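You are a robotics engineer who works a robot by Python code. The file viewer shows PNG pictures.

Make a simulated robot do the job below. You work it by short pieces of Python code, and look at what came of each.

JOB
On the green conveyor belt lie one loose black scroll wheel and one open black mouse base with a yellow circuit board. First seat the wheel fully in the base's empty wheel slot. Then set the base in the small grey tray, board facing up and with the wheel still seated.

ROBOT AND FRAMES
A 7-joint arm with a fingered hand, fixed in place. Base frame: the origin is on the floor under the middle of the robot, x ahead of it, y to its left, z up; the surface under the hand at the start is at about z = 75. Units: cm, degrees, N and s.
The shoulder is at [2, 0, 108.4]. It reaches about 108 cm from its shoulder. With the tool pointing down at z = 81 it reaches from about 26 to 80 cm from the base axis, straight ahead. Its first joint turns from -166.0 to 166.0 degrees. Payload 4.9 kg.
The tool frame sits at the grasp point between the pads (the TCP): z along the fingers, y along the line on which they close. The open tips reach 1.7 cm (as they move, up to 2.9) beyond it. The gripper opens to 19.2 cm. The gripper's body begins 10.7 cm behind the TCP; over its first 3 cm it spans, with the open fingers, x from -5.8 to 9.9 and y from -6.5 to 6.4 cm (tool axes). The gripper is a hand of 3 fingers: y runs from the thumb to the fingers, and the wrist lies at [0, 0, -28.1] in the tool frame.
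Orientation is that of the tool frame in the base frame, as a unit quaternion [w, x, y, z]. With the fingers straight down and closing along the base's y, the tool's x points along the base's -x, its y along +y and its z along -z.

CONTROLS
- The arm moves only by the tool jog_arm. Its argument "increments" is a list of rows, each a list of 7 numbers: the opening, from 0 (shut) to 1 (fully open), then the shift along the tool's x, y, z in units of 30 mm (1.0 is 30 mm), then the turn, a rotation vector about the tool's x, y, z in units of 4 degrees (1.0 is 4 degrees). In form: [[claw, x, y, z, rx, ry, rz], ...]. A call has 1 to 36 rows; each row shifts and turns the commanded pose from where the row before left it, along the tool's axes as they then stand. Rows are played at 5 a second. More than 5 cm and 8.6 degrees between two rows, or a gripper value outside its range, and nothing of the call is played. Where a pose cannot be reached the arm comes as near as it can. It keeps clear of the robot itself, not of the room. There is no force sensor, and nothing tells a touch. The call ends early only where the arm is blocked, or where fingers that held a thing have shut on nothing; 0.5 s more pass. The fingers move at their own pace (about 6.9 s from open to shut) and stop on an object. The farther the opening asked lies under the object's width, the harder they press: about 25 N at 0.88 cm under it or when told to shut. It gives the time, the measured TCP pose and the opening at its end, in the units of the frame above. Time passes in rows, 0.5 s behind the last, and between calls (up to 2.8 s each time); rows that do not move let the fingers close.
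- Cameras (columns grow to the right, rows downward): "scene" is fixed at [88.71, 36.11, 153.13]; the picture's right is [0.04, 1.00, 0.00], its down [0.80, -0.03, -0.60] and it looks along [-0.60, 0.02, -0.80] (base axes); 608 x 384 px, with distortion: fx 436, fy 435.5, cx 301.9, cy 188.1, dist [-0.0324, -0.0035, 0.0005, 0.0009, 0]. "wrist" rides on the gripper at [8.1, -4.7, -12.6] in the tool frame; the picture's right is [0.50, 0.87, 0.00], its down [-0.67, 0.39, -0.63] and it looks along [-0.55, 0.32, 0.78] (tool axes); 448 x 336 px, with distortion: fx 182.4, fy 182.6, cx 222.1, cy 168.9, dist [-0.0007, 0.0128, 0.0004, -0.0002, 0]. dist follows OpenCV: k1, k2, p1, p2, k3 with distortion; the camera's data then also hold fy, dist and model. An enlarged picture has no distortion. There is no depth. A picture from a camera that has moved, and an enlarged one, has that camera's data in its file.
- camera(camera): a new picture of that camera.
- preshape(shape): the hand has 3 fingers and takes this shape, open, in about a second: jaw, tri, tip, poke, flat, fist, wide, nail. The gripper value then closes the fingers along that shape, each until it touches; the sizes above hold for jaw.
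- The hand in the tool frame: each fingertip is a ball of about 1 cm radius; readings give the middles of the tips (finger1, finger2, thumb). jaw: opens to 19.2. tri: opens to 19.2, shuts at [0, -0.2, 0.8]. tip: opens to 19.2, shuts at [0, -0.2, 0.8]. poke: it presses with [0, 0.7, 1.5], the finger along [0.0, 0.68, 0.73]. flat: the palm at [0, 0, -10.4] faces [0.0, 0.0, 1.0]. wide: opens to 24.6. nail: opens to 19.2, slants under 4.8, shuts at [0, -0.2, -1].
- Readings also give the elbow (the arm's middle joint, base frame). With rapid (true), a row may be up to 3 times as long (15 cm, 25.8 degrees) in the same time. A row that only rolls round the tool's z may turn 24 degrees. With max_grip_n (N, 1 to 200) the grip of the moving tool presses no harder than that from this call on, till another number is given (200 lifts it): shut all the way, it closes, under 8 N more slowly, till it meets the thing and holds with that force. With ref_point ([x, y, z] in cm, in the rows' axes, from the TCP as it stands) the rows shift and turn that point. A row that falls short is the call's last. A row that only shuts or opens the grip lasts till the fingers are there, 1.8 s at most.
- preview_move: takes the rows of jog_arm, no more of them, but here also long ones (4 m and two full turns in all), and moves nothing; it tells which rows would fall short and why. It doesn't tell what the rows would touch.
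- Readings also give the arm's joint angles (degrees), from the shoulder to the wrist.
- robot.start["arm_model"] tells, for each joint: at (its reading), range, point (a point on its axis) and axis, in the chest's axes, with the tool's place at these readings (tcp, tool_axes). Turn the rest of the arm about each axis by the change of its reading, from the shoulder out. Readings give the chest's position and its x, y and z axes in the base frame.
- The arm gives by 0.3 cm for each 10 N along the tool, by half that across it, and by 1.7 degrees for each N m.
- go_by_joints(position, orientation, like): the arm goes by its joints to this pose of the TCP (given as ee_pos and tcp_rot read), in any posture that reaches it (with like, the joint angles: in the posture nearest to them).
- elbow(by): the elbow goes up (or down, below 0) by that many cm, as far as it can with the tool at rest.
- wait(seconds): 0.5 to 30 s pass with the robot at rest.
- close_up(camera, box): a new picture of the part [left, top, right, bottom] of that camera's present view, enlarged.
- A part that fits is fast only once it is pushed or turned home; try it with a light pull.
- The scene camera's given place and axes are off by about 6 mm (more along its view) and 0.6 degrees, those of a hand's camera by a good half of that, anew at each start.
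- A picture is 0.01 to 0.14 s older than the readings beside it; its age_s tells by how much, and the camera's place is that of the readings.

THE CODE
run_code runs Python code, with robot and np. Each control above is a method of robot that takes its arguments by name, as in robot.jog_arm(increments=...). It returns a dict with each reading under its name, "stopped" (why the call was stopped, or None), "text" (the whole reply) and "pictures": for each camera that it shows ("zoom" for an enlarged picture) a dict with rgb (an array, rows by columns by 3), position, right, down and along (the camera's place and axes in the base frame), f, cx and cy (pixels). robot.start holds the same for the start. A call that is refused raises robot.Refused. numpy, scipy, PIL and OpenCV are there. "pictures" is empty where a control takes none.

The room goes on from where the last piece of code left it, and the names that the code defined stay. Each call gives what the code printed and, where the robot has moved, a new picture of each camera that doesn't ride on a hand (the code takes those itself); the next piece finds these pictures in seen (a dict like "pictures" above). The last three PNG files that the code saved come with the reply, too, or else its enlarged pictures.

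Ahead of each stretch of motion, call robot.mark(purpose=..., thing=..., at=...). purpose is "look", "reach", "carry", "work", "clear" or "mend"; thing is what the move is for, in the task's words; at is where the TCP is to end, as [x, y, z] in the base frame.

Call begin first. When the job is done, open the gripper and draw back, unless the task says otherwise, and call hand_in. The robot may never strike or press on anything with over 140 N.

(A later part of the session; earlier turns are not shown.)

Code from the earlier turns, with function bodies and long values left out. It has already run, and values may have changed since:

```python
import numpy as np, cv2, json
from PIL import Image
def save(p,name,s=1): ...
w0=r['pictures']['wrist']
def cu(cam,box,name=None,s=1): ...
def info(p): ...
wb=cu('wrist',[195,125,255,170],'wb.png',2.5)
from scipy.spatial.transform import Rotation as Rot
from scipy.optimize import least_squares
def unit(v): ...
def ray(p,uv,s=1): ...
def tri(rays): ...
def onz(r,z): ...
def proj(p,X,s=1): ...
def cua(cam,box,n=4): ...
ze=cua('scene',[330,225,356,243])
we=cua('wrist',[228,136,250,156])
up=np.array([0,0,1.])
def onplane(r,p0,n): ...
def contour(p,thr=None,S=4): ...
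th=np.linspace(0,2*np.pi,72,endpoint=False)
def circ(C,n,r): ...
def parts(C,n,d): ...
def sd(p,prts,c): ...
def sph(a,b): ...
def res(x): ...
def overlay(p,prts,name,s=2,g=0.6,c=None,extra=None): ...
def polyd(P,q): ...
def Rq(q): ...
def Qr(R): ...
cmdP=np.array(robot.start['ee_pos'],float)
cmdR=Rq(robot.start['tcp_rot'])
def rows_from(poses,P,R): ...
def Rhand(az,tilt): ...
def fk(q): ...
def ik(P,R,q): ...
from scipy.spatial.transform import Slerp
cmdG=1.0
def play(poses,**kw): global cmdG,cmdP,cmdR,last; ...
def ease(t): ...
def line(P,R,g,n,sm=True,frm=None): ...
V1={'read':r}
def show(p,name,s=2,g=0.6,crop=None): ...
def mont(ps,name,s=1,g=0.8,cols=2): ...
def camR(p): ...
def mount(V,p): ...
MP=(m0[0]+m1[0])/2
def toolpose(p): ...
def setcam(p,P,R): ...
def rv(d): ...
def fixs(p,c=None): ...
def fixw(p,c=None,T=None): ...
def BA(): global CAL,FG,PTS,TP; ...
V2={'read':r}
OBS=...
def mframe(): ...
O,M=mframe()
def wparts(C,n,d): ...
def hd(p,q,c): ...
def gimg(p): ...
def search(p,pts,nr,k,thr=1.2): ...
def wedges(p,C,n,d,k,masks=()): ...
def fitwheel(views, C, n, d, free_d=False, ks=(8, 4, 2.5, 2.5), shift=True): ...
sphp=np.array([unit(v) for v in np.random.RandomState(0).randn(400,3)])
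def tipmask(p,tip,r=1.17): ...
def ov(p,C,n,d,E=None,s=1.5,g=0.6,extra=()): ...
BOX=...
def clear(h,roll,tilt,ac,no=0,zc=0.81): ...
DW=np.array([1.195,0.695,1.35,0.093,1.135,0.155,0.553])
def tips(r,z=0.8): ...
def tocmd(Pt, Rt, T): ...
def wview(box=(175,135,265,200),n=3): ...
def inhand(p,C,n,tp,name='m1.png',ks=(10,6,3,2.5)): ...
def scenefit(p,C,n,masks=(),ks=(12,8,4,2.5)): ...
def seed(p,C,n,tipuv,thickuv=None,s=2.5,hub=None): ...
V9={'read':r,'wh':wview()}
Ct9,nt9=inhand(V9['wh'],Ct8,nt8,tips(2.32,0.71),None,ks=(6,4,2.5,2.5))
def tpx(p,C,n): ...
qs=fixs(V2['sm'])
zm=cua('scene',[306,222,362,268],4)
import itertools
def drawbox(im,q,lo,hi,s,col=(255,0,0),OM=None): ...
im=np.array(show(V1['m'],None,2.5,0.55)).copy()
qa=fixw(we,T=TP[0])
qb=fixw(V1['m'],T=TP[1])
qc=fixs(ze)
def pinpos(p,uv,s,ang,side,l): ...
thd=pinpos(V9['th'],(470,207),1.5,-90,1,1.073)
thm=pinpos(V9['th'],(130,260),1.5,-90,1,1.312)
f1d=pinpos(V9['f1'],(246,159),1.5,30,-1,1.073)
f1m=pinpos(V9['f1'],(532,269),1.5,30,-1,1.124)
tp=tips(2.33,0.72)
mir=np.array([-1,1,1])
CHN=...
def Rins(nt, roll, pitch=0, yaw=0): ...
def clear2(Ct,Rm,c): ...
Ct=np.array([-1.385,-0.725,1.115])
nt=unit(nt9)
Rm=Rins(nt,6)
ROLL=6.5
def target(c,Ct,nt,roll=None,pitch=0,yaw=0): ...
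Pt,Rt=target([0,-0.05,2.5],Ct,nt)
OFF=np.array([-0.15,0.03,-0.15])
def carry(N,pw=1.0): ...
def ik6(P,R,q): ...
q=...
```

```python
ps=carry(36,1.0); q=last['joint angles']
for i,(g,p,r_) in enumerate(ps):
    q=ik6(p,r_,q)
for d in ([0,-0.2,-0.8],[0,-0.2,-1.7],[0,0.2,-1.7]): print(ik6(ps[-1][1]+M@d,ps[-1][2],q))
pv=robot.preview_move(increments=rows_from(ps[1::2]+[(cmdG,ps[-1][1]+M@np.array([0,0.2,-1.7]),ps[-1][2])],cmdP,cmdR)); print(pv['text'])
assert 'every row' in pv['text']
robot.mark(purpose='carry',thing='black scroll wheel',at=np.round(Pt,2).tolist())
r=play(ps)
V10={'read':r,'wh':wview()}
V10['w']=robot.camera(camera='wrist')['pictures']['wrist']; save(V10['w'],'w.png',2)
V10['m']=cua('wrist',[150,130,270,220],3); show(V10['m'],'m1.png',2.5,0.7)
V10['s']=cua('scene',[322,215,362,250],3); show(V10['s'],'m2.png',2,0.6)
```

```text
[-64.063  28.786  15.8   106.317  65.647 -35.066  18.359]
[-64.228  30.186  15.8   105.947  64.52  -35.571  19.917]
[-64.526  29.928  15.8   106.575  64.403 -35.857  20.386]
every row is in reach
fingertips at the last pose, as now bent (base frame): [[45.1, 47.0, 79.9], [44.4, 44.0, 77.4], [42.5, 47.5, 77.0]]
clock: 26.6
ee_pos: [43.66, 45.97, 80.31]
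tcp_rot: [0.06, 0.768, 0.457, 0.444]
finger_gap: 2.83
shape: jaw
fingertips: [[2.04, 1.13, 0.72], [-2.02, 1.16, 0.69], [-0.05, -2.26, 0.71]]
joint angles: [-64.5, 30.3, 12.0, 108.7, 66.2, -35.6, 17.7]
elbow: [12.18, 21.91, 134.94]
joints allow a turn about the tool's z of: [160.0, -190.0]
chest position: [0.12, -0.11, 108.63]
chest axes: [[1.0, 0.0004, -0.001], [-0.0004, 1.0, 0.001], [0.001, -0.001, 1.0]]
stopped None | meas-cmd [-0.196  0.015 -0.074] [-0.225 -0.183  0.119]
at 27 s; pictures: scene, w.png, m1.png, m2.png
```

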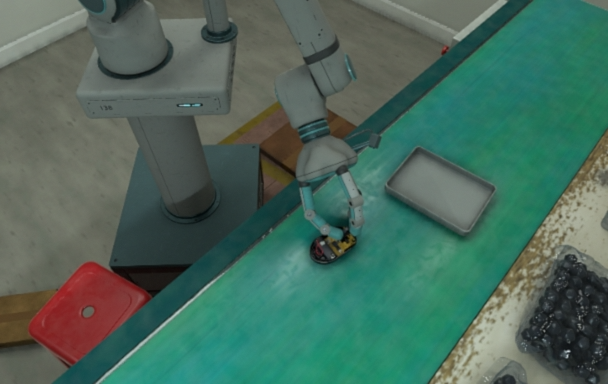

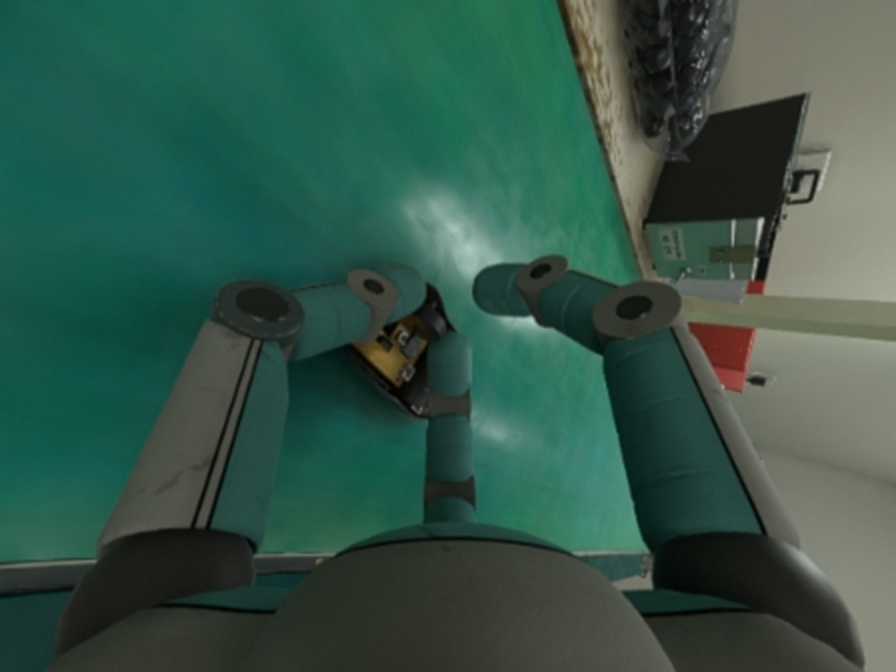

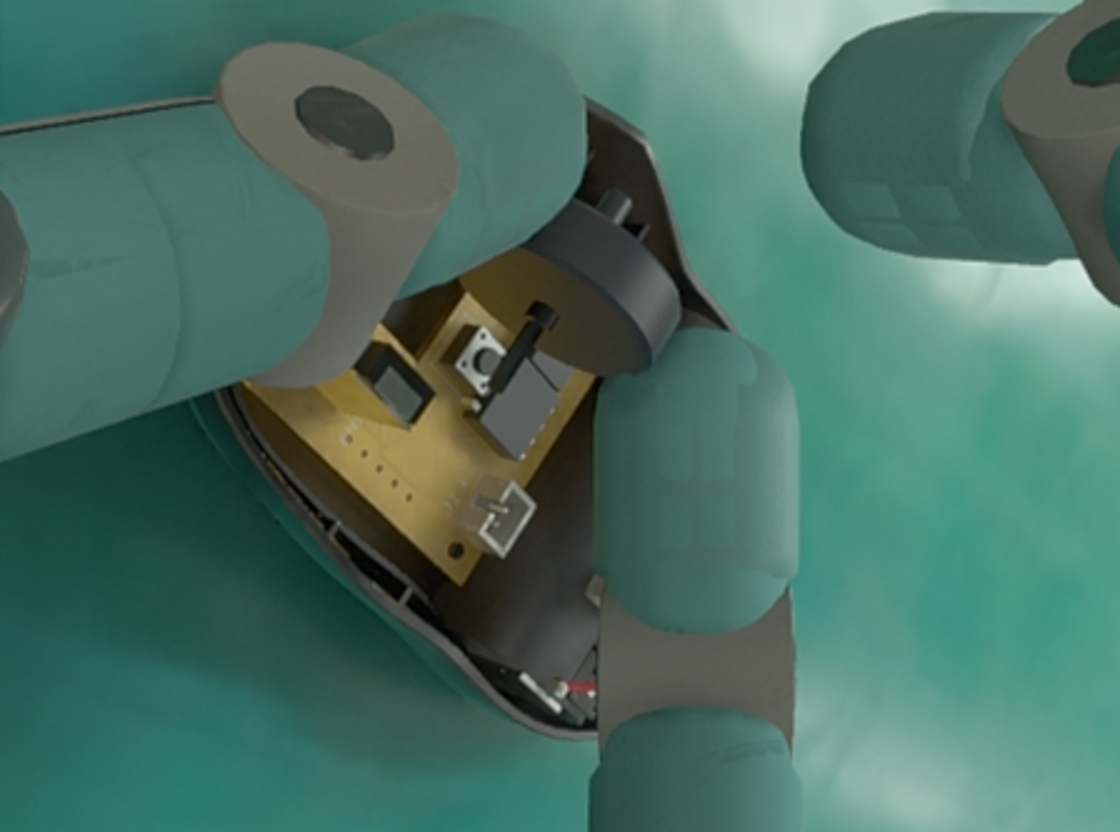

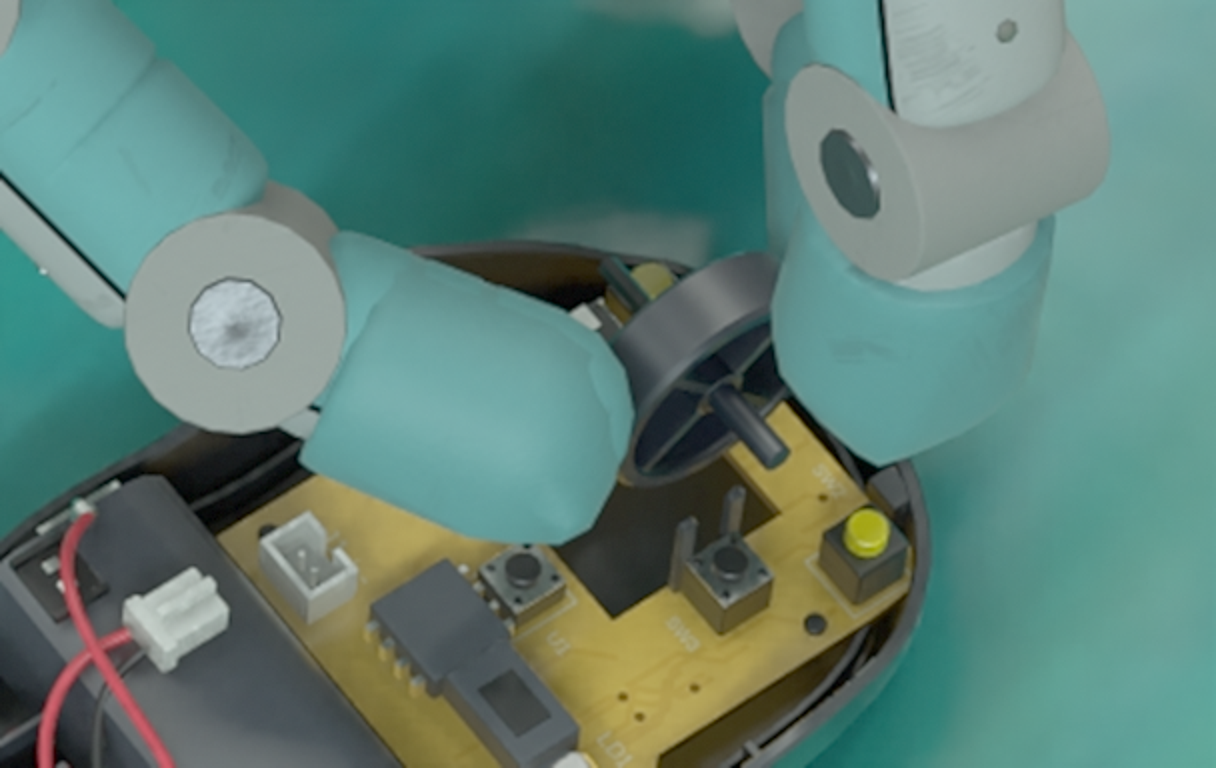

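```python
V10['m2']=cua('wrist',[172,148,232,200],5)
def mark_pts(p,q,names,s,g=0.6):
    im=np.array(show(p,None,s,g)).copy()
    for k in names:
        u=proj(q,PTS[k],s)[0]; print(k,np.round(u,1),end='; ')
    return im
q=fixw(V10['m2']); im=mark_pts(V10['m2'],q,['c3','c4','v3','v4','v5','mid','encW','J1a','J1b'],3); Image.fromarray(im).save('m1.png')
V10['s2']=cua('scene',[330,222,360,246],5)
q=fixs(V10['s2']); im=mark_pts(V10['s2'],q,['c2','c3','v2','sw2','sw3','mid','postF','postB'],2); Image.fromarray(im).save('m2.png')
```

```text
c3 [644.7 189. ]; c4 [532.3 356.6]; v3 [551.3 433.7]; v4 [514.1 640.5]; v5 [420.8 548.4]; mid [677.5 357.5]; encW [494.  421.2]; J1a [658.9 708.1]; J1b [708.3 761.8]; c2 [756.8 517.7]; c3 [524.3 666.1]; v2 [814.  496.4]; sw2 [876.  539.9]; sw3 [686.7 585. ]; mid [398.2 594.6]; postF [691.3 490.2]; postB [624.7 533. ];
at 27 s; pictures: m1.png, m2.png
```

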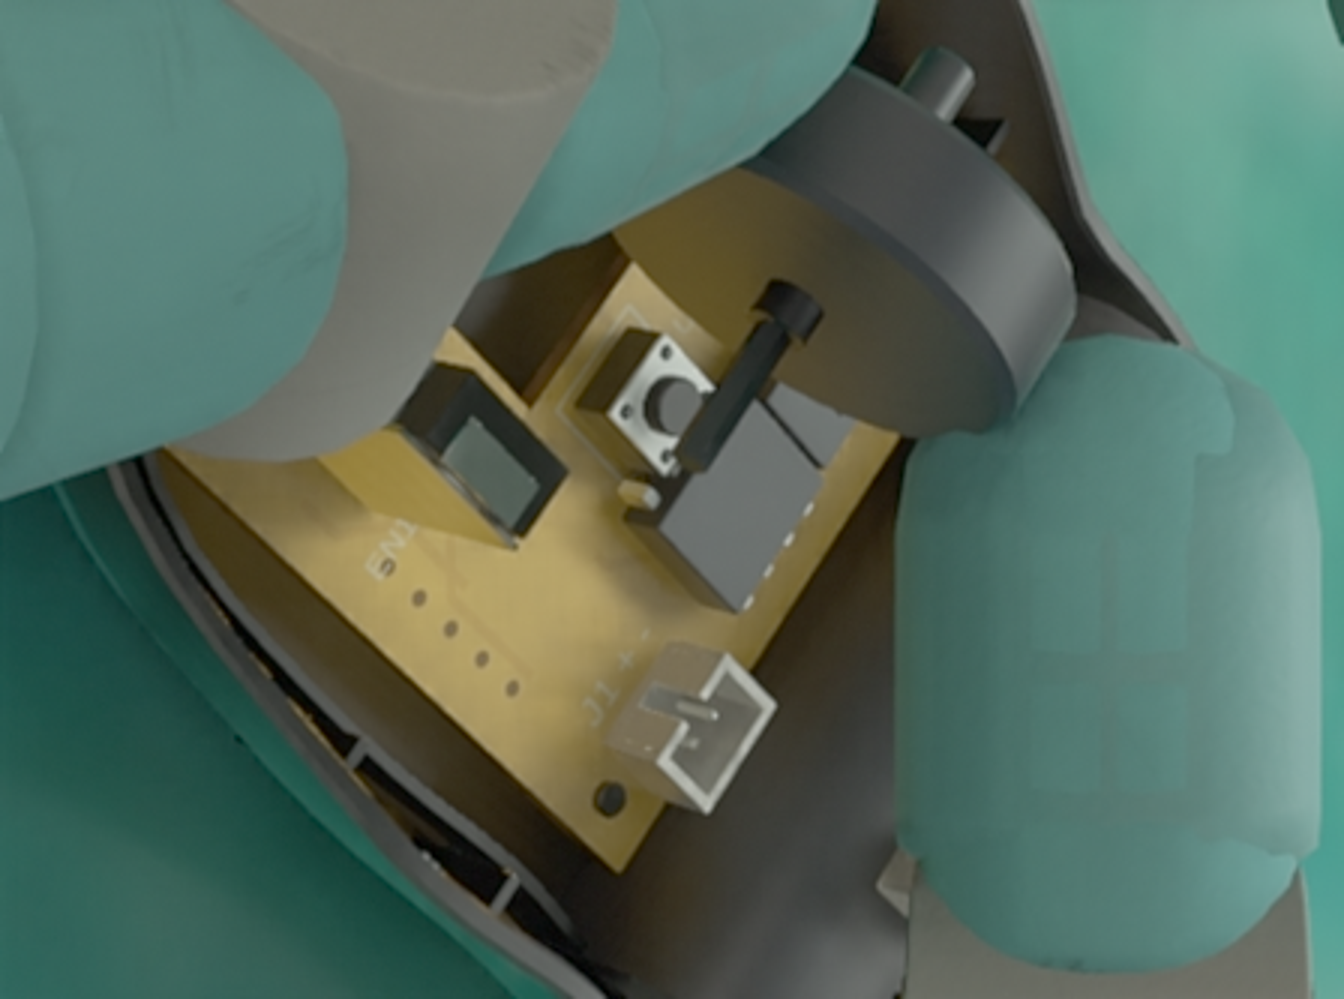

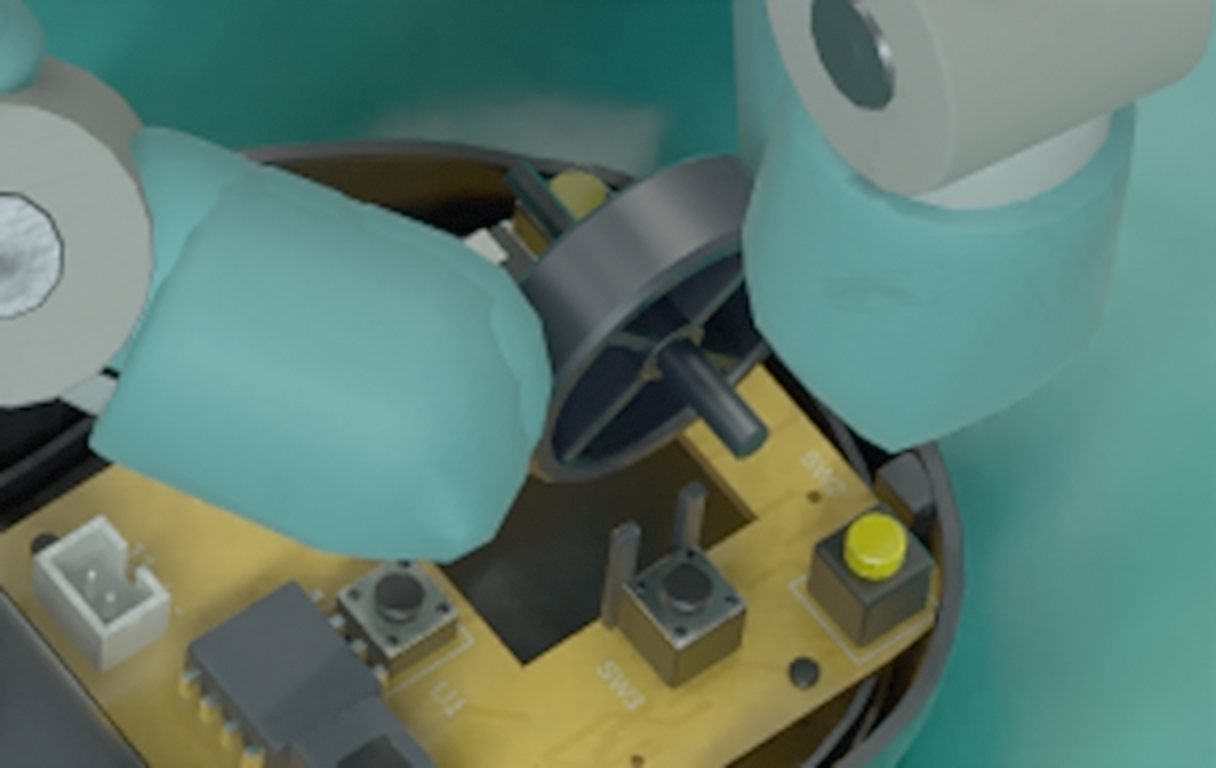

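```python
VW=[w0,V1['w'],V2['w'],V10['m2']]
for k,uv in dict(c4=(531,406),v4=(512,689),v5=(419,598),mid=(677,406),encW=(492,470),J1a=(658,760),J1b=(708,813),encB=(569,470),bc=(620,874),chipB=(738,612),v6=(450,629),v7=(482,659)).items(): OBS.append((3,'w',V10['m2'],uv,3,k))
OBS+=[(0,'s',ze,(495,336),2,'encB'),(0,'w',we,(442,392),2.5,'encB'),(1,'w',V1['m'],(586,345),2,'encB'),(0,'s',ze,(600,271),2,'encA'),(0,'w',we,(607,386),2.5,'encA'),(1,'w',V1['m'],(685,327),2,'encA'),
(1,'w',V1['m'],(237,259),2,'bc'),(0,'s',ze,(34,552),2,'bc'),(0,'s',ze,(250,645),2,'chipB'),(0,'w',we,(18,393),2.5,'chipB'),
(0,'s',ze,(312,436),2,'v6'),(0,'w',we,(263,180),2.5,'v6'),(1,'w',V1['m'],(447,257),2,'v6'),(0,'s',ze,(276,459),2,'v7'),(0,'w',we,(209,182),2.5,'v7'),(1,'w',V1['m'],(415,263),2,'v7')]
CAL2=CAL.copy(); BA()
O,M=mframe(); print(O,np.degrees(np.arctan2(M[1,1],M[0,1])))
LP={k:(PTS[k]-O)@M for k in PTS}
for k in LP: print(k,LP[k])
show(ze,'m1.png',8,0.5,(1700,850,2560,1800))
```

```text
cal [-0.657 -0.135 -0.944 -0.293  0.246  0.231 -0.072 -0.1    0.024  0.316 -0.154  0.293] 
sd [0.237 0.262 0.189 0.17  0.179 0.13  0.039 0.055 0.119 0.172 0.109 0.128] 
tool [[ 0.016  0.005  0.008  0.01  -0.093  0.07 ]
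 [-0.031  0.021  0.075  0.025  0.05   0.014]
 [-0.002 -0.049 -0.028 -0.026  0.    -0.057]
 [ 0.021  0.021 -0.037  0.039  0.011  0.033]] 
L [1.097 1.217 1.349]
(0, -90, 'd') [10.115 -1.871]
(0, -90, 'm') [ 8.546 -5.789]
(0, 30, 'd') [ 9.975 -1.837]
(0, 30, 'm') [ 8.556 -5.717]
(0, 150, 'd') [10.223 -1.897]
(0, 150, 'm') [ 8.883 -5.808]
(1, -90, 'd') [ 6.988 -1.843]
(1, -90, 'm') [ 8.471 -5.766]
(1, 30, 'd') [ 7.728 -1.455]
(1, 30, 'm') [ 8.268 -5.526]
(1, 150, 'd') [ 7.888 -1.555]
(1, 150, 'm') [ 8.428 -5.689]
(2, -90, 'd') [ 4.434 -1.549]
(2, -90, 'm') [ 6.827 -5.006]
(2, 30, 'd') [ 4.906 -0.988]
(2, 30, 'm') [ 6.5   -4.802]
tip [62.087 28.865 76.995] [0.058 0.063 0.124] slot [43.749 45.552 75.682] chip [37.27  34.217 74.995]
[43.749 45.552 75.682] -147.2103693838921
J1a [-2.765  1.663  0.475]
J1b [-3.327  1.676  0.459]
bc [-3.439  2.172 -0.008]
boss [-6.282 -1.252  0.393]
c1 [0.975 0.593 0.01 ]
c2 [ 0.984 -0.586 -0.007]
c3 [-0.973 -0.595 -0.007]
c4 [-0.986  0.589  0.004]
chip [-6.02  11.585 -0.688]
chipB [-2.814  0.658  0.31 ]
encA [0.442 1.171 1.285]
encB [-0.456  1.169  1.273]
encW [-0.003  1.494  1.327]
hub [-23.502  -6.266   0.617]
mid [-1.498  0.126  0.423]
padA [-4.44  -1.822  1.062]
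padB [-4.441 -2.064  1.06 ]
padC [-5.231  2.302  1.096]
plug [-4.264  1.453  1.282]
postB [-0.281 -0.645  1.113]
postF [ 0.274 -0.642  1.119]
sw1 [1.191 1.714 0.769]
sw2 [ 1.187 -1.482  0.764]
sw3 [-0.001 -1.     0.667]
tip [-23.959  -6.38    1.312]
v1 [1.394 0.815 0.012]
v2 [ 1.386 -0.685  0.018]
v3 [-1.395  0.818  0.004]
v4 [-1.995  1.817  0.003]
v5 [-1.093  1.814  0.013]
v6 [-1.391  1.816  0.011]
v7 [-1.695  1.813  0.006]
at 27 s; pictures: m1.png
```

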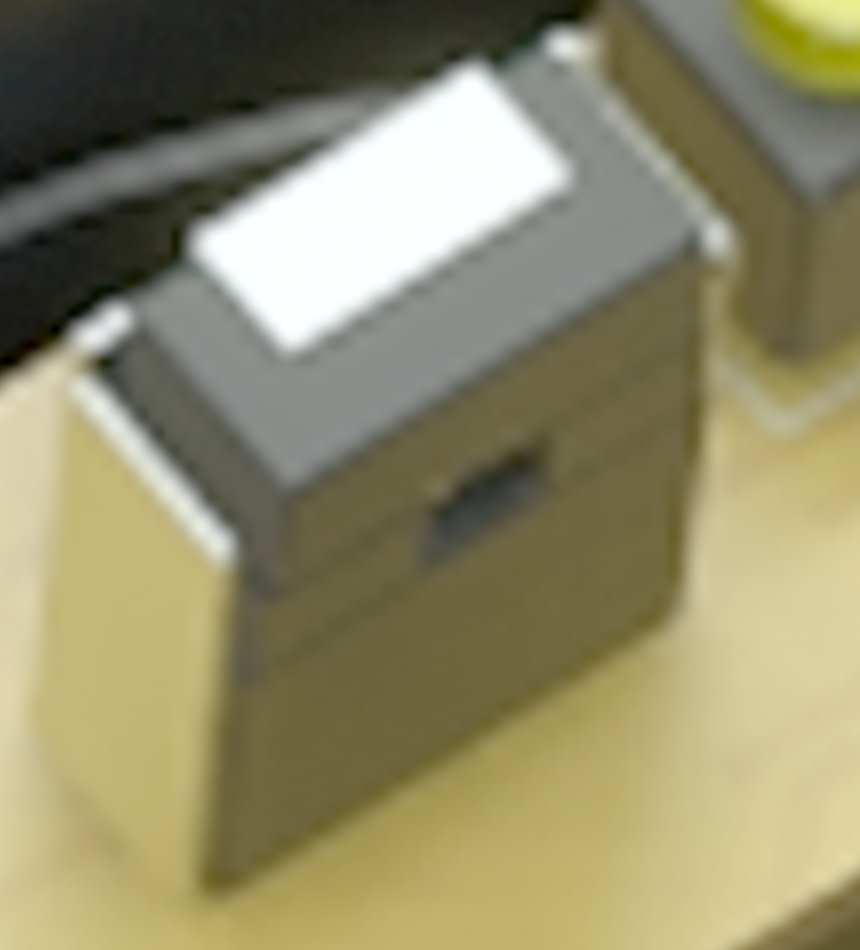

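```python
qc=fixs(ze); o_=np.array([1700,850])
for uv in [(240,885),(665,625)]: print('bot',(onz(ray(qc,o_+uv,8),O[2])-O)@M)
for uv in [(432,508),(550,437),(541,503),(422,574),(288,490),(702,235)]: print((onplane(ray(qc,o_+uv,8),O+1.172*M[:,1],M[:,1])-O)@M)
def fmasks(T,r=1.16):
    P,R=T; tp=tips(2.33,0.72)
    return [P+R.apply(np.vstack([a+r*sphp,b+1.25*sphp])) for a,b in ((tp[0],f1d),(tp[1],f1d*mir),(tp[2],thd))]
def report(C,n,OM=None):
    o,m=OM if OM else (O,M)
    c=(C-o)@m; nn=n@m
    print('centre',c,'pitch',round(np.degrees(np.arcsin(nn[2])),2),'yaw',round(np.degrees(np.arctan2(-nn[0],nn[1])),2),'tip',c+DW[2]*nn,'thick',c-DW[4]*nn); return c,nn
T=TP[3]; qw=fixw(V10['m2'],T=T); qs=fixs(V10['s2'])
tipX,e1=tri([ray(qw,(691,457),3),ray(qs,(520,171),2)]); thX,e2=tri([ray(qw,(950,70),3),ray(qs,(751,442),2)]); print(e1,e2,np.linalg.norm(tipX-thX))
n=unit(tipX-thX); C=tipX-DW[2]*n; report(C,n)
vs=[(qw,fmasks(T)),(qs,fmasks(T))]
C,n,_,sh_,Es,e=fitwheel(vs,C,n,DW,ks=(3,2.5,2,2),shift=False); c,nn=report(C,n); print(e)
Ct=T[1].inv().apply(C-T[0]); nt=T[1].inv().apply(n); print(Ct,nt)
ov(qw,C,n,DW,Es[0],3).save('m1.png'); ov(qs,C,n,DW,Es[1],2).save('m2.png')
```

```text
bot [-0.434  1.183  0.   ]
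bot [0.455 1.176 0.   ]
[-0.115  1.172  0.924]
[0.132 1.172 0.916]
[0.131 1.172 0.706]
[-0.119  1.172  0.716]
[-0.445  1.172  1.294]
[0.417 1.172 1.289]
[0.013, 0.013] [0.022, 0.022] 2.4449795377468266
centre [ 0.138 -0.123  2.701] pitch 0.62 yaw -0.7 tip [0.155 1.227 2.715] thick [ 0.125 -1.258  2.688]
centre [ 0.134 -0.1    2.687] pitch 0.65 yaw -0.16 tip [0.137 1.25  2.702] thick [ 0.13  -1.235  2.674]
0.2672516304444912
[-1.262 -0.846  1.131] [-0.558 -0.229 -0.797]
at 27 s; pictures: m1.png, m2.png
```

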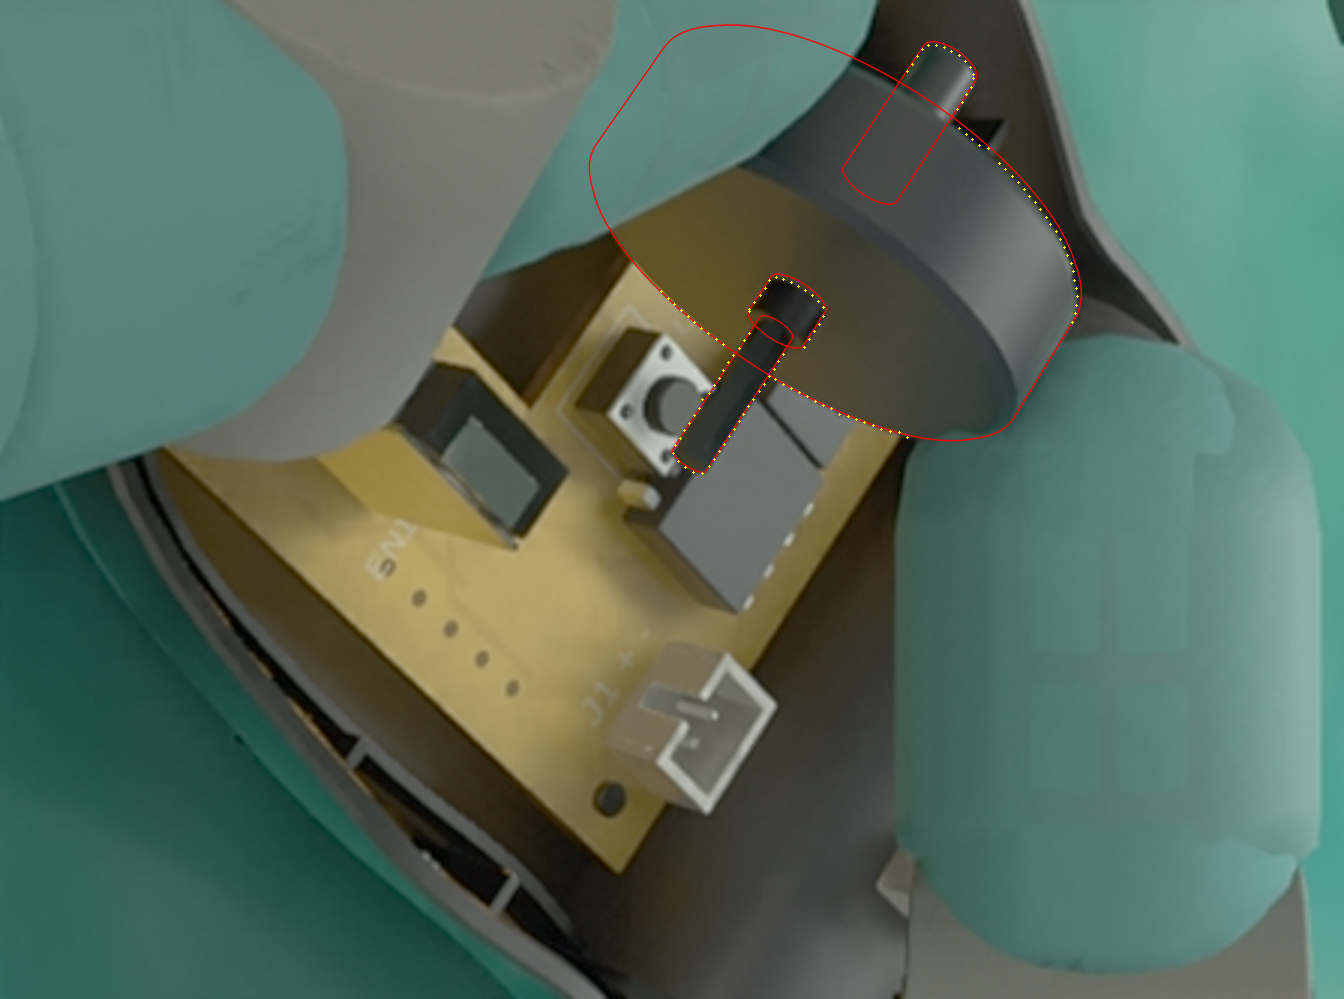

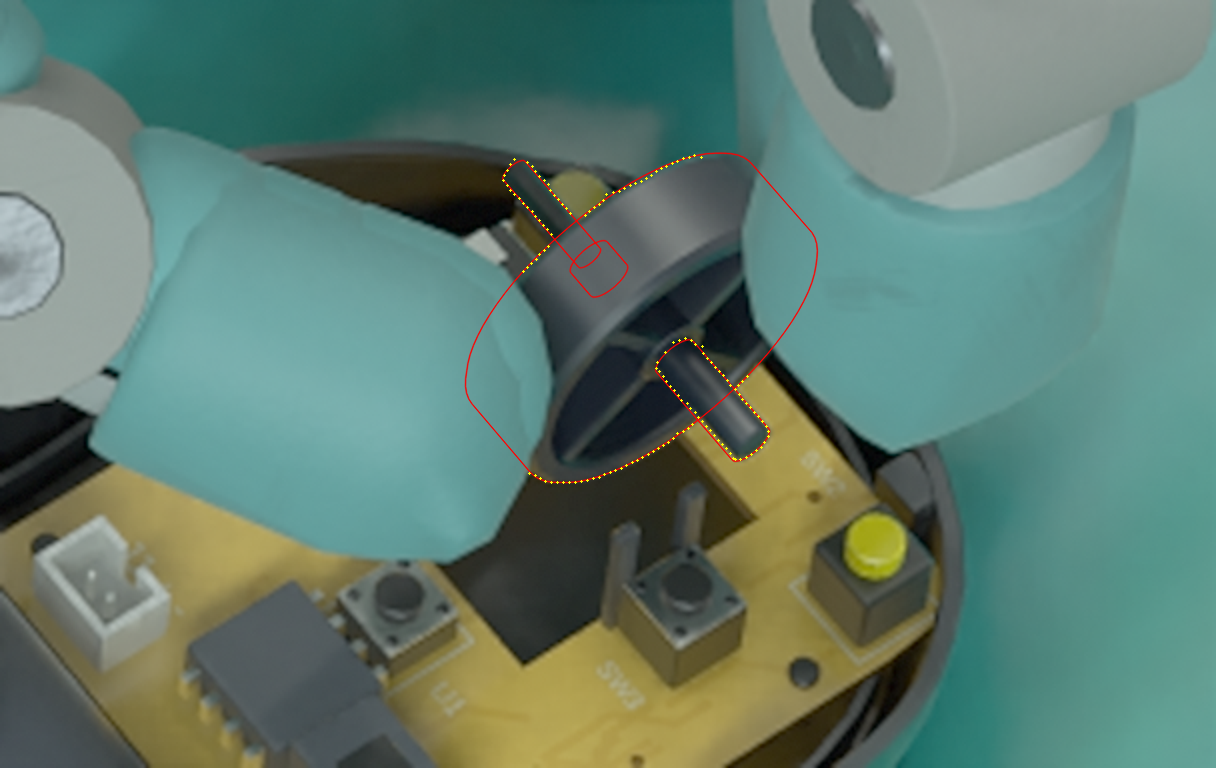

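```python
O0,M0=O.copy(),M.copy()
REFW=fixw(V10['m2'],T=TP[3]); REFS=fixs(zm)
LP['screwJ']=(onz(ray(REFW,(611,800),3),O[2]+0.05)-O)@M
for k,uv in dict(screwF=(965,394),vA=(826,454),vB=(839,470),vC=(886,447)).items(): LP[k]=(onz(ray(REFS,(uv[0]+(21 if k=='screwF' else 0),uv[1]),2.2),O[2]+0.01)-O)@M
def gray(p): return (np.clip(p['rgb'],1,255)**0.6).astype(np.float32)
def track(ref,q,k,OM,h=9,srch=14):
    o,m=OM; X=o+m@LP[k]; u=proj(q,X)[0]; ui=np.round(u).astype(int); H,W=q['rgb'].shape[:2]
    if ui[0]<h+srch or ui[1]<h+srch or ui[0]>=W-h-srch or ui[1]>=H-h-srch: return None,0
    L=LP[k]+np.array([[.2,.2,0],[-.2,.2,0],[-.2,-.2,0],[.2,-.2,0]])
    Hm=cv2.getPerspectiveTransform(proj(ref,O0+L@M0.T).astype(np.float32),(proj(q,o+L@m.T)-ui+h).astype(np.float32))
    t=cv2.warpPerspective(gray(ref),Hm,(2*h+1,2*h+1),flags=cv2.INTER_CUBIC)
    a=gray(q)[ui[1]-h-srch:ui[1]+h+srch+1,ui[0]-h-srch:ui[0]+h+srch+1]
    c=cv2.matchTemplate(a,t,cv2.TM_CCOEFF_NORMED); j,i=np.unravel_index(np.argmax(c),c.shape)
    if min(i,j)==0 or max(i,j)==2*srch: return None,0
    sp=lambda a,b,c:0.5*(a-c)/(a-2*b+c)
    return u+[i-srch+sp(*c[j,i-1:i+2]),j-srch+sp(*c[j-1:j+2,i])],c[j,i]
def mousepose(q,OM,names=('sw2','v2','screwF','vA','vB','vC','boss','padA','padB','padC','plug','J1b','sw3','chipB')):
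    ob=[(k,)+track(REFS,q,k,OM,7,12) for k in names]; ob=[o for o in ob if o[2]>0.85]
    def mk(x): return O0+x[:3]*[1,1,0],Rot.from_euler('z',x[2],degrees=True).as_matrix()@M0
    def f(x):
        o,m=mk(x); return np.concatenate([proj(q,o+m@LP[k])[0]-u for k,u,c in ob])
    s=least_squares(f,np.zeros(3),loss='soft_l1',f_scale=0.2); print('base shift f,a',(s.x*[1,1,0]@M0)[:2],'yaw',round(s.x[2],2),'n',len(ob),'res',np.round(np.median(np.abs(s.fun)),2)); return mk(s.x)
def wristpose(p,OM,T,names=('v4','v5','v6','v7','screwJ','bc','J1a','J1b','chipB','encB','encW','c4','mid')):
    P,R=T
    for h,sr,th_ in ((22,22,0.6),(9,5,0.8)):
        q=fixw(p,T=(P,R)); ob=[(k,)+track(REFW,q,k,OM,h,sr) for k in names]; ob=[o for o in ob if o[2]>th_]
        def f(x):
            qq=fixw(p,T=(P+x[:3],rv(x[3:])*R)); return np.concatenate([proj(qq,OM[0]+OM[1]@LP[k])[0]-u for k,u,c in ob]+[x[:3]*2,x[3:]*2])
        s=least_squares(f,np.zeros(6),loss='soft_l1',f_scale=0.4); P=P+s.x[:3]; R=rv(s.x[3:])*R
    print('wrist reg',[o[0] for o in ob],'res',np.round(np.median(np.abs(s.fun)),2),'moved',(P-T[0])@M0); return P,R
ST=dict(T=TP[3],cmdP=cmdP.copy(),cmdR=cmdR,Ct=Ct,nt=nt,OM=(O0,M0),c=c,nn=nn); HIST=[]
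def measure(ks=(6,4,2.5,2)):
    global ST
    pw=cua('wrist',[176,144,236,204],4); ps_=cua('scene',[330,222,360,246],4); pm=cua('scene',[306,222,362,268],3)
    OM=mousepose(fixs(pm),ST['OM']); dR=cmdR*ST['cmdR'].inv()
    T=wristpose(pw,OM,(ST['T'][0]+cmdP-ST['cmdP'],dR*ST['T'][1]))
    qw=fixw(pw,T=T); qs=fixs(ps_); mk=fmasks(T)
    enc=OM[0]+np.array(list(itertools.product([-.5,.5],[1.17,1.72],[0.6,1.32])))@OM[1].T
    C0=T[0]+T[1].apply(ST['Ct']); n0=T[1].apply(ST['nt']); tipl=(C0+DW[2]*n0-OM[0])@OM[1]
    enc2=OM[0]+np.array(list(itertools.product([-.5,.5],[1.17,1.72],[0.85,1.32])))@OM[1].T
    C,n,_,_,Es,e=fitwheel([(qw,mk+([enc] if tipl[2]<1.3 else [])),(qs,mk+([enc2] if tipl[2]<1 and tipl[1]>1.17 else []))],C0,n0,DW,ks=ks,shift=False)
    c,nn=report(C,n,OM); Ct=T[1].inv().apply(C-T[0]); nt=T[1].inv().apply(n); print('err',round(e,2),'in tool',Ct,nt)
    ST=dict(T=T,cmdP=cmdP.copy(),cmdR=cmdR,Ct=Ct,nt=nt,OM=OM,c=c,nn=nn,qw=qw,qs=qs,pm=pm); HIST.append(ST)
    show(qw,'m1.png',3,0.6); show(qs,'m2.png',2,0.55); mont([ov(qw,C,n,DW,Es[0],1.5),ov(qs,C,n,DW,Es[1],1.25)],'m3.png')
def step(d,n=4,pitch=0,yaw=0,roll=0,frm=None):
    m=ST['OM'][1]; dR=Rot.from_rotvec(m@np.radians([pitch,roll,yaw])); W=cmdP+cmdR.apply(ST['Ct']); R=dR*cmdR
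    return line(W+m@np.array(d)-R.apply(ST['Ct']),R,cmdG,n)
d=np.array([0.005,-0.19,1.56])-c
ps=step(d,7,pitch=-0.65,yaw=0.15)
ts=ease(np.linspace(0,1,8)[1:]); ps=[(g,p+M[:,1]*d[1]*(t**3-t),r_) for (g,p,r_),t in zip(ps,ts)]
robot.mark(purpose='carry',thing='black scroll wheel',at=np.round(ps[-1][1]+OFF,2).tolist())
r=play(ps); measure()
```

```text
clock: 28.2
ee_pos: [43.75, 46.1, 79.2]
tcp_rot: [0.059, 0.767, 0.454, 0.449]
finger_gap: 2.83
shape: jaw
fingertips: [[2.04, 1.13, 0.72], [-2.02, 1.16, 0.69], [-0.05, -2.26, 0.71]]
joint angles: [-64.8, 31.6, 13.2, 107.8, 63.7, -36.8, 21.2]
elbow: [12.71, 22.72, 133.73]
joints allow a turn about the tool's z of: [160.0, -190.0]
chest position: [0.12, -0.11, 108.63]
chest axes: [[1.0, 0.0004, -0.001], [-0.0004, 1.0, 0.001], [0.001, -0.001, 1.0]]
stopped None | meas-cmd [-0.233  0.216 -0.057] [-0.081 -0.096 -0.16 ]
base shift f,a [-0.001  0.002] yaw 0.04 n 9 res 0.05
wrist reg ['v4', 'v5', 'v6', 'v7', 'screwJ', 'bc', 'J1a', 'J1b', 'chipB', 'encB', 'c4'] res 0.05 moved [ 0.082 -0.049  0.058]
centre [ 0.126 -0.223  1.65 ] pitch 0.3 yaw -0.05 tip [0.128 1.127 1.657] thick [ 0.125 -1.358  1.644]
err 0.27 in tool [-1.235 -0.86   1.094] [-0.557 -0.223 -0.8  ]
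at 28 s; pictures: scene, m1.png, m2.png, m3.png
```

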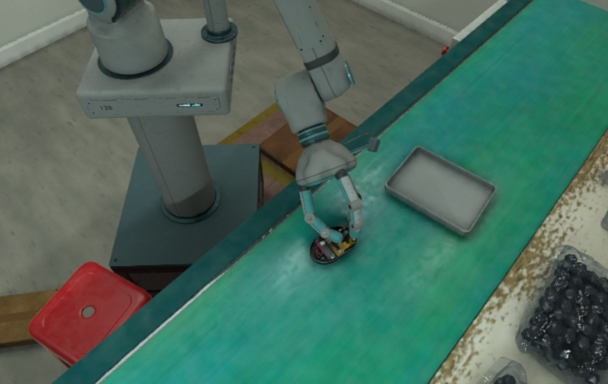

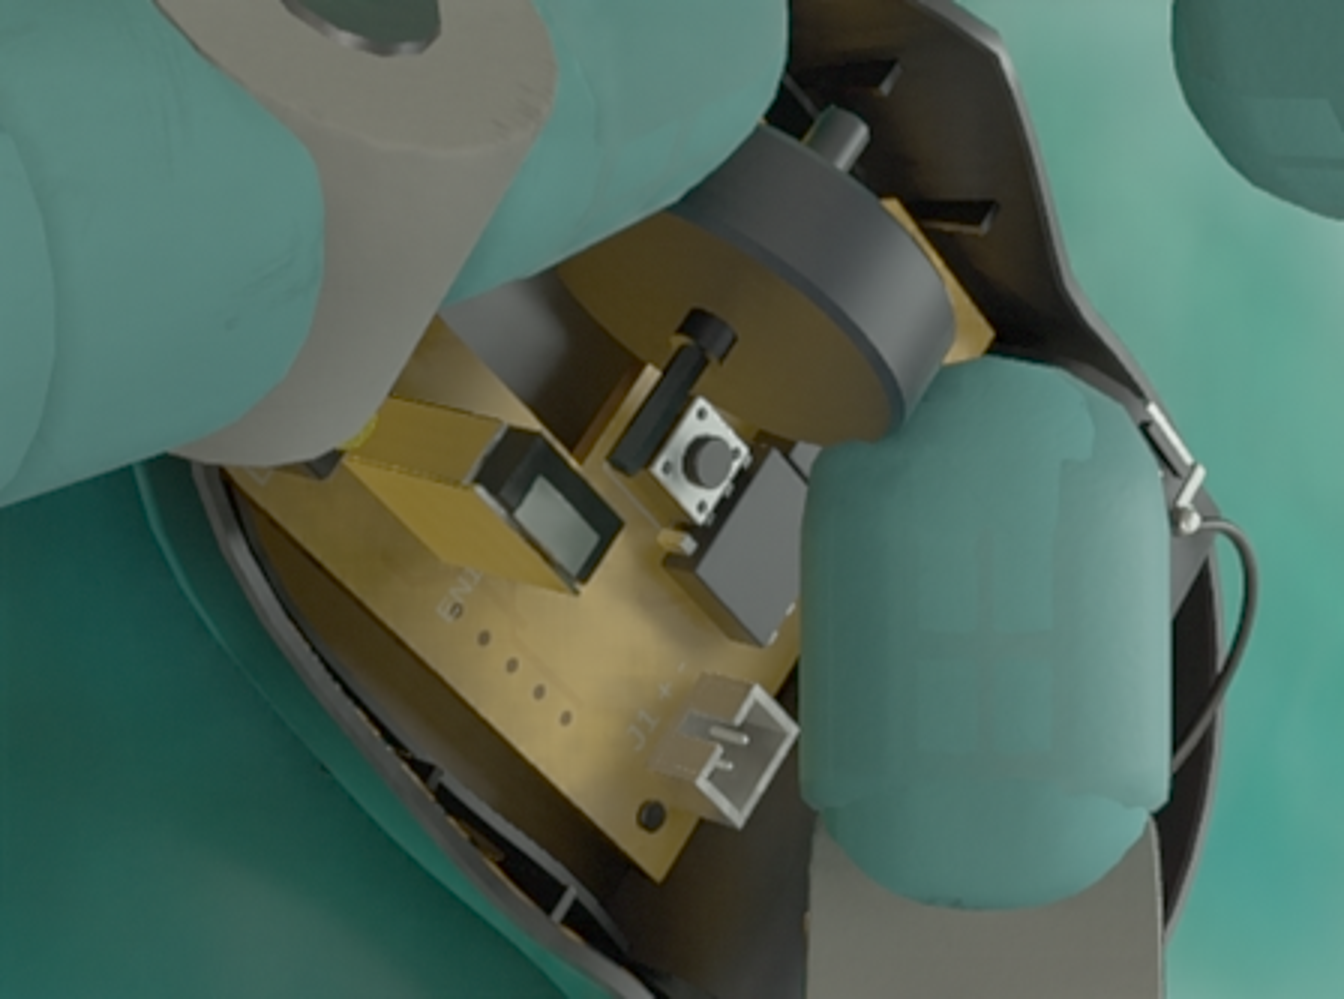

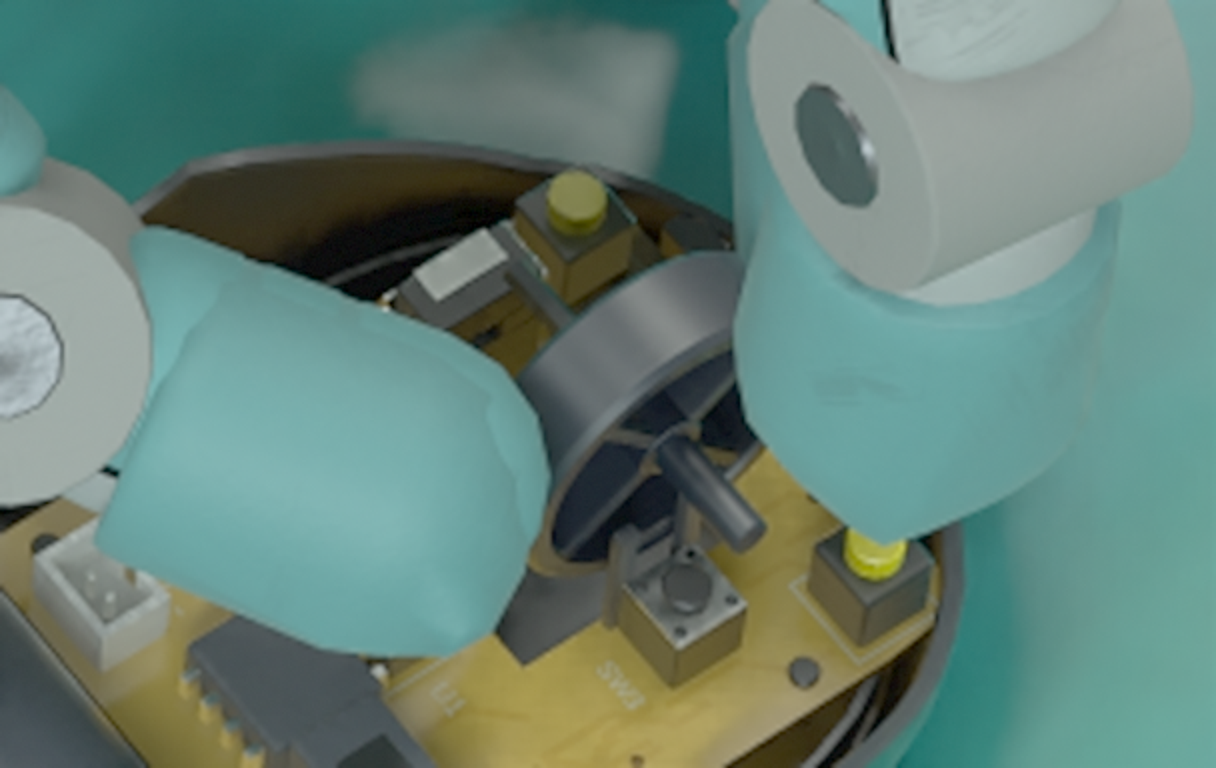

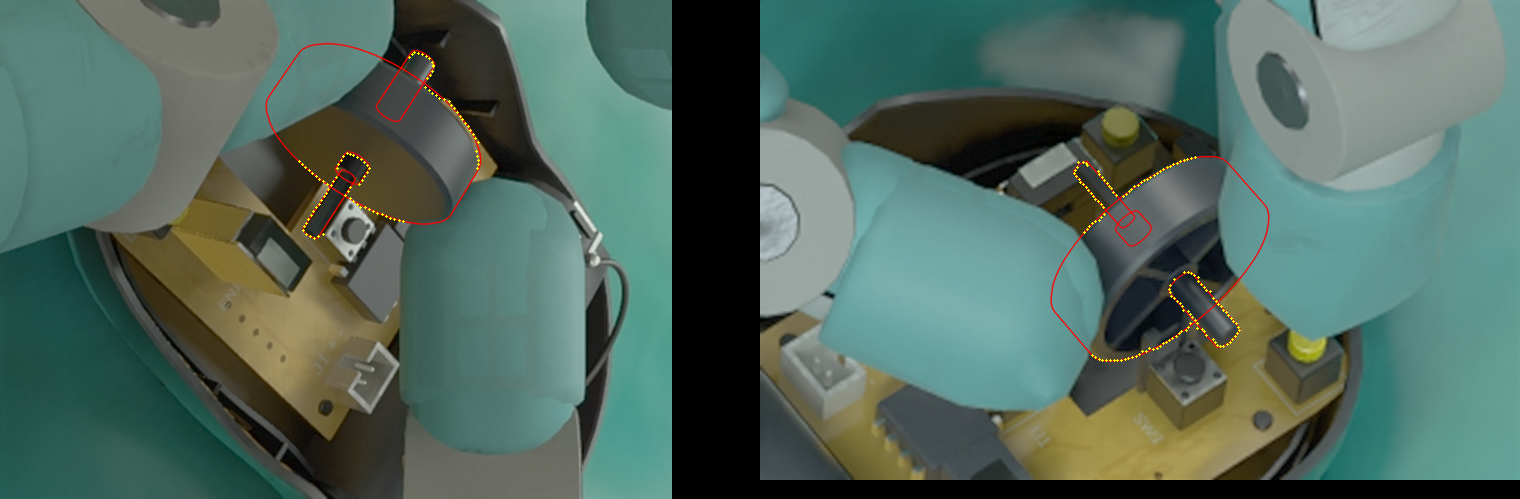

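```python
d=np.array([0.005,-0.21,1.40])-ST['c']
ps=step(d,3); ps+= [ps[-1]]*2
robot.mark(purpose='carry',thing='black scroll wheel',at=np.round(ps[-1][1]+OFF,2).tolist())
r=play(ps); measure()
```

```text
clock: 29.3
ee_pos: [43.72, 45.96, 78.89]
tcp_rot: [0.059, 0.767, 0.454, 0.449]
finger_gap: 2.83
shape: jaw
fingertips: [[2.04, 1.13, 0.72], [-2.02, 1.16, 0.69], [-0.05, -2.26, 0.71]]
joint angles: [-64.7, 31.7, 13.5, 107.8, 63.2, -36.9, 21.8]
elbow: [12.84, 22.73, 133.69]
joints allow a turn about the tool's z of: [190.0, -190.0]
chest position: [0.12, -0.11, 108.63]
chest axes: [[1.0, 0.0004, -0.001], [-0.0004, 1.0, 0.001], [0.001, -0.001, 1.0]]
stopped None | meas-cmd [-0.318  0.185 -0.116] [-0.081 -0.096 -0.16 ]
base shift f,a [0.    0.006] yaw 0.02 n 8 res 0.04
wrist reg ['v4', 'v6', 'v7', 'screwJ', 'bc', 'J1a', 'J1b', 'encB'] res 0.06 moved [ 0.002  0.064 -0.043]
centre [-0.025 -0.167  1.323] pitch 1.13 yaw 0.03 tip [-0.026  1.183  1.349] thick [-0.025 -1.302  1.3  ]
err 0.31 in tool [-1.265 -0.847  1.131] [-0.548 -0.215 -0.808]
at 29 s; pictures: scene, m1.png, m2.png, m3.png
```

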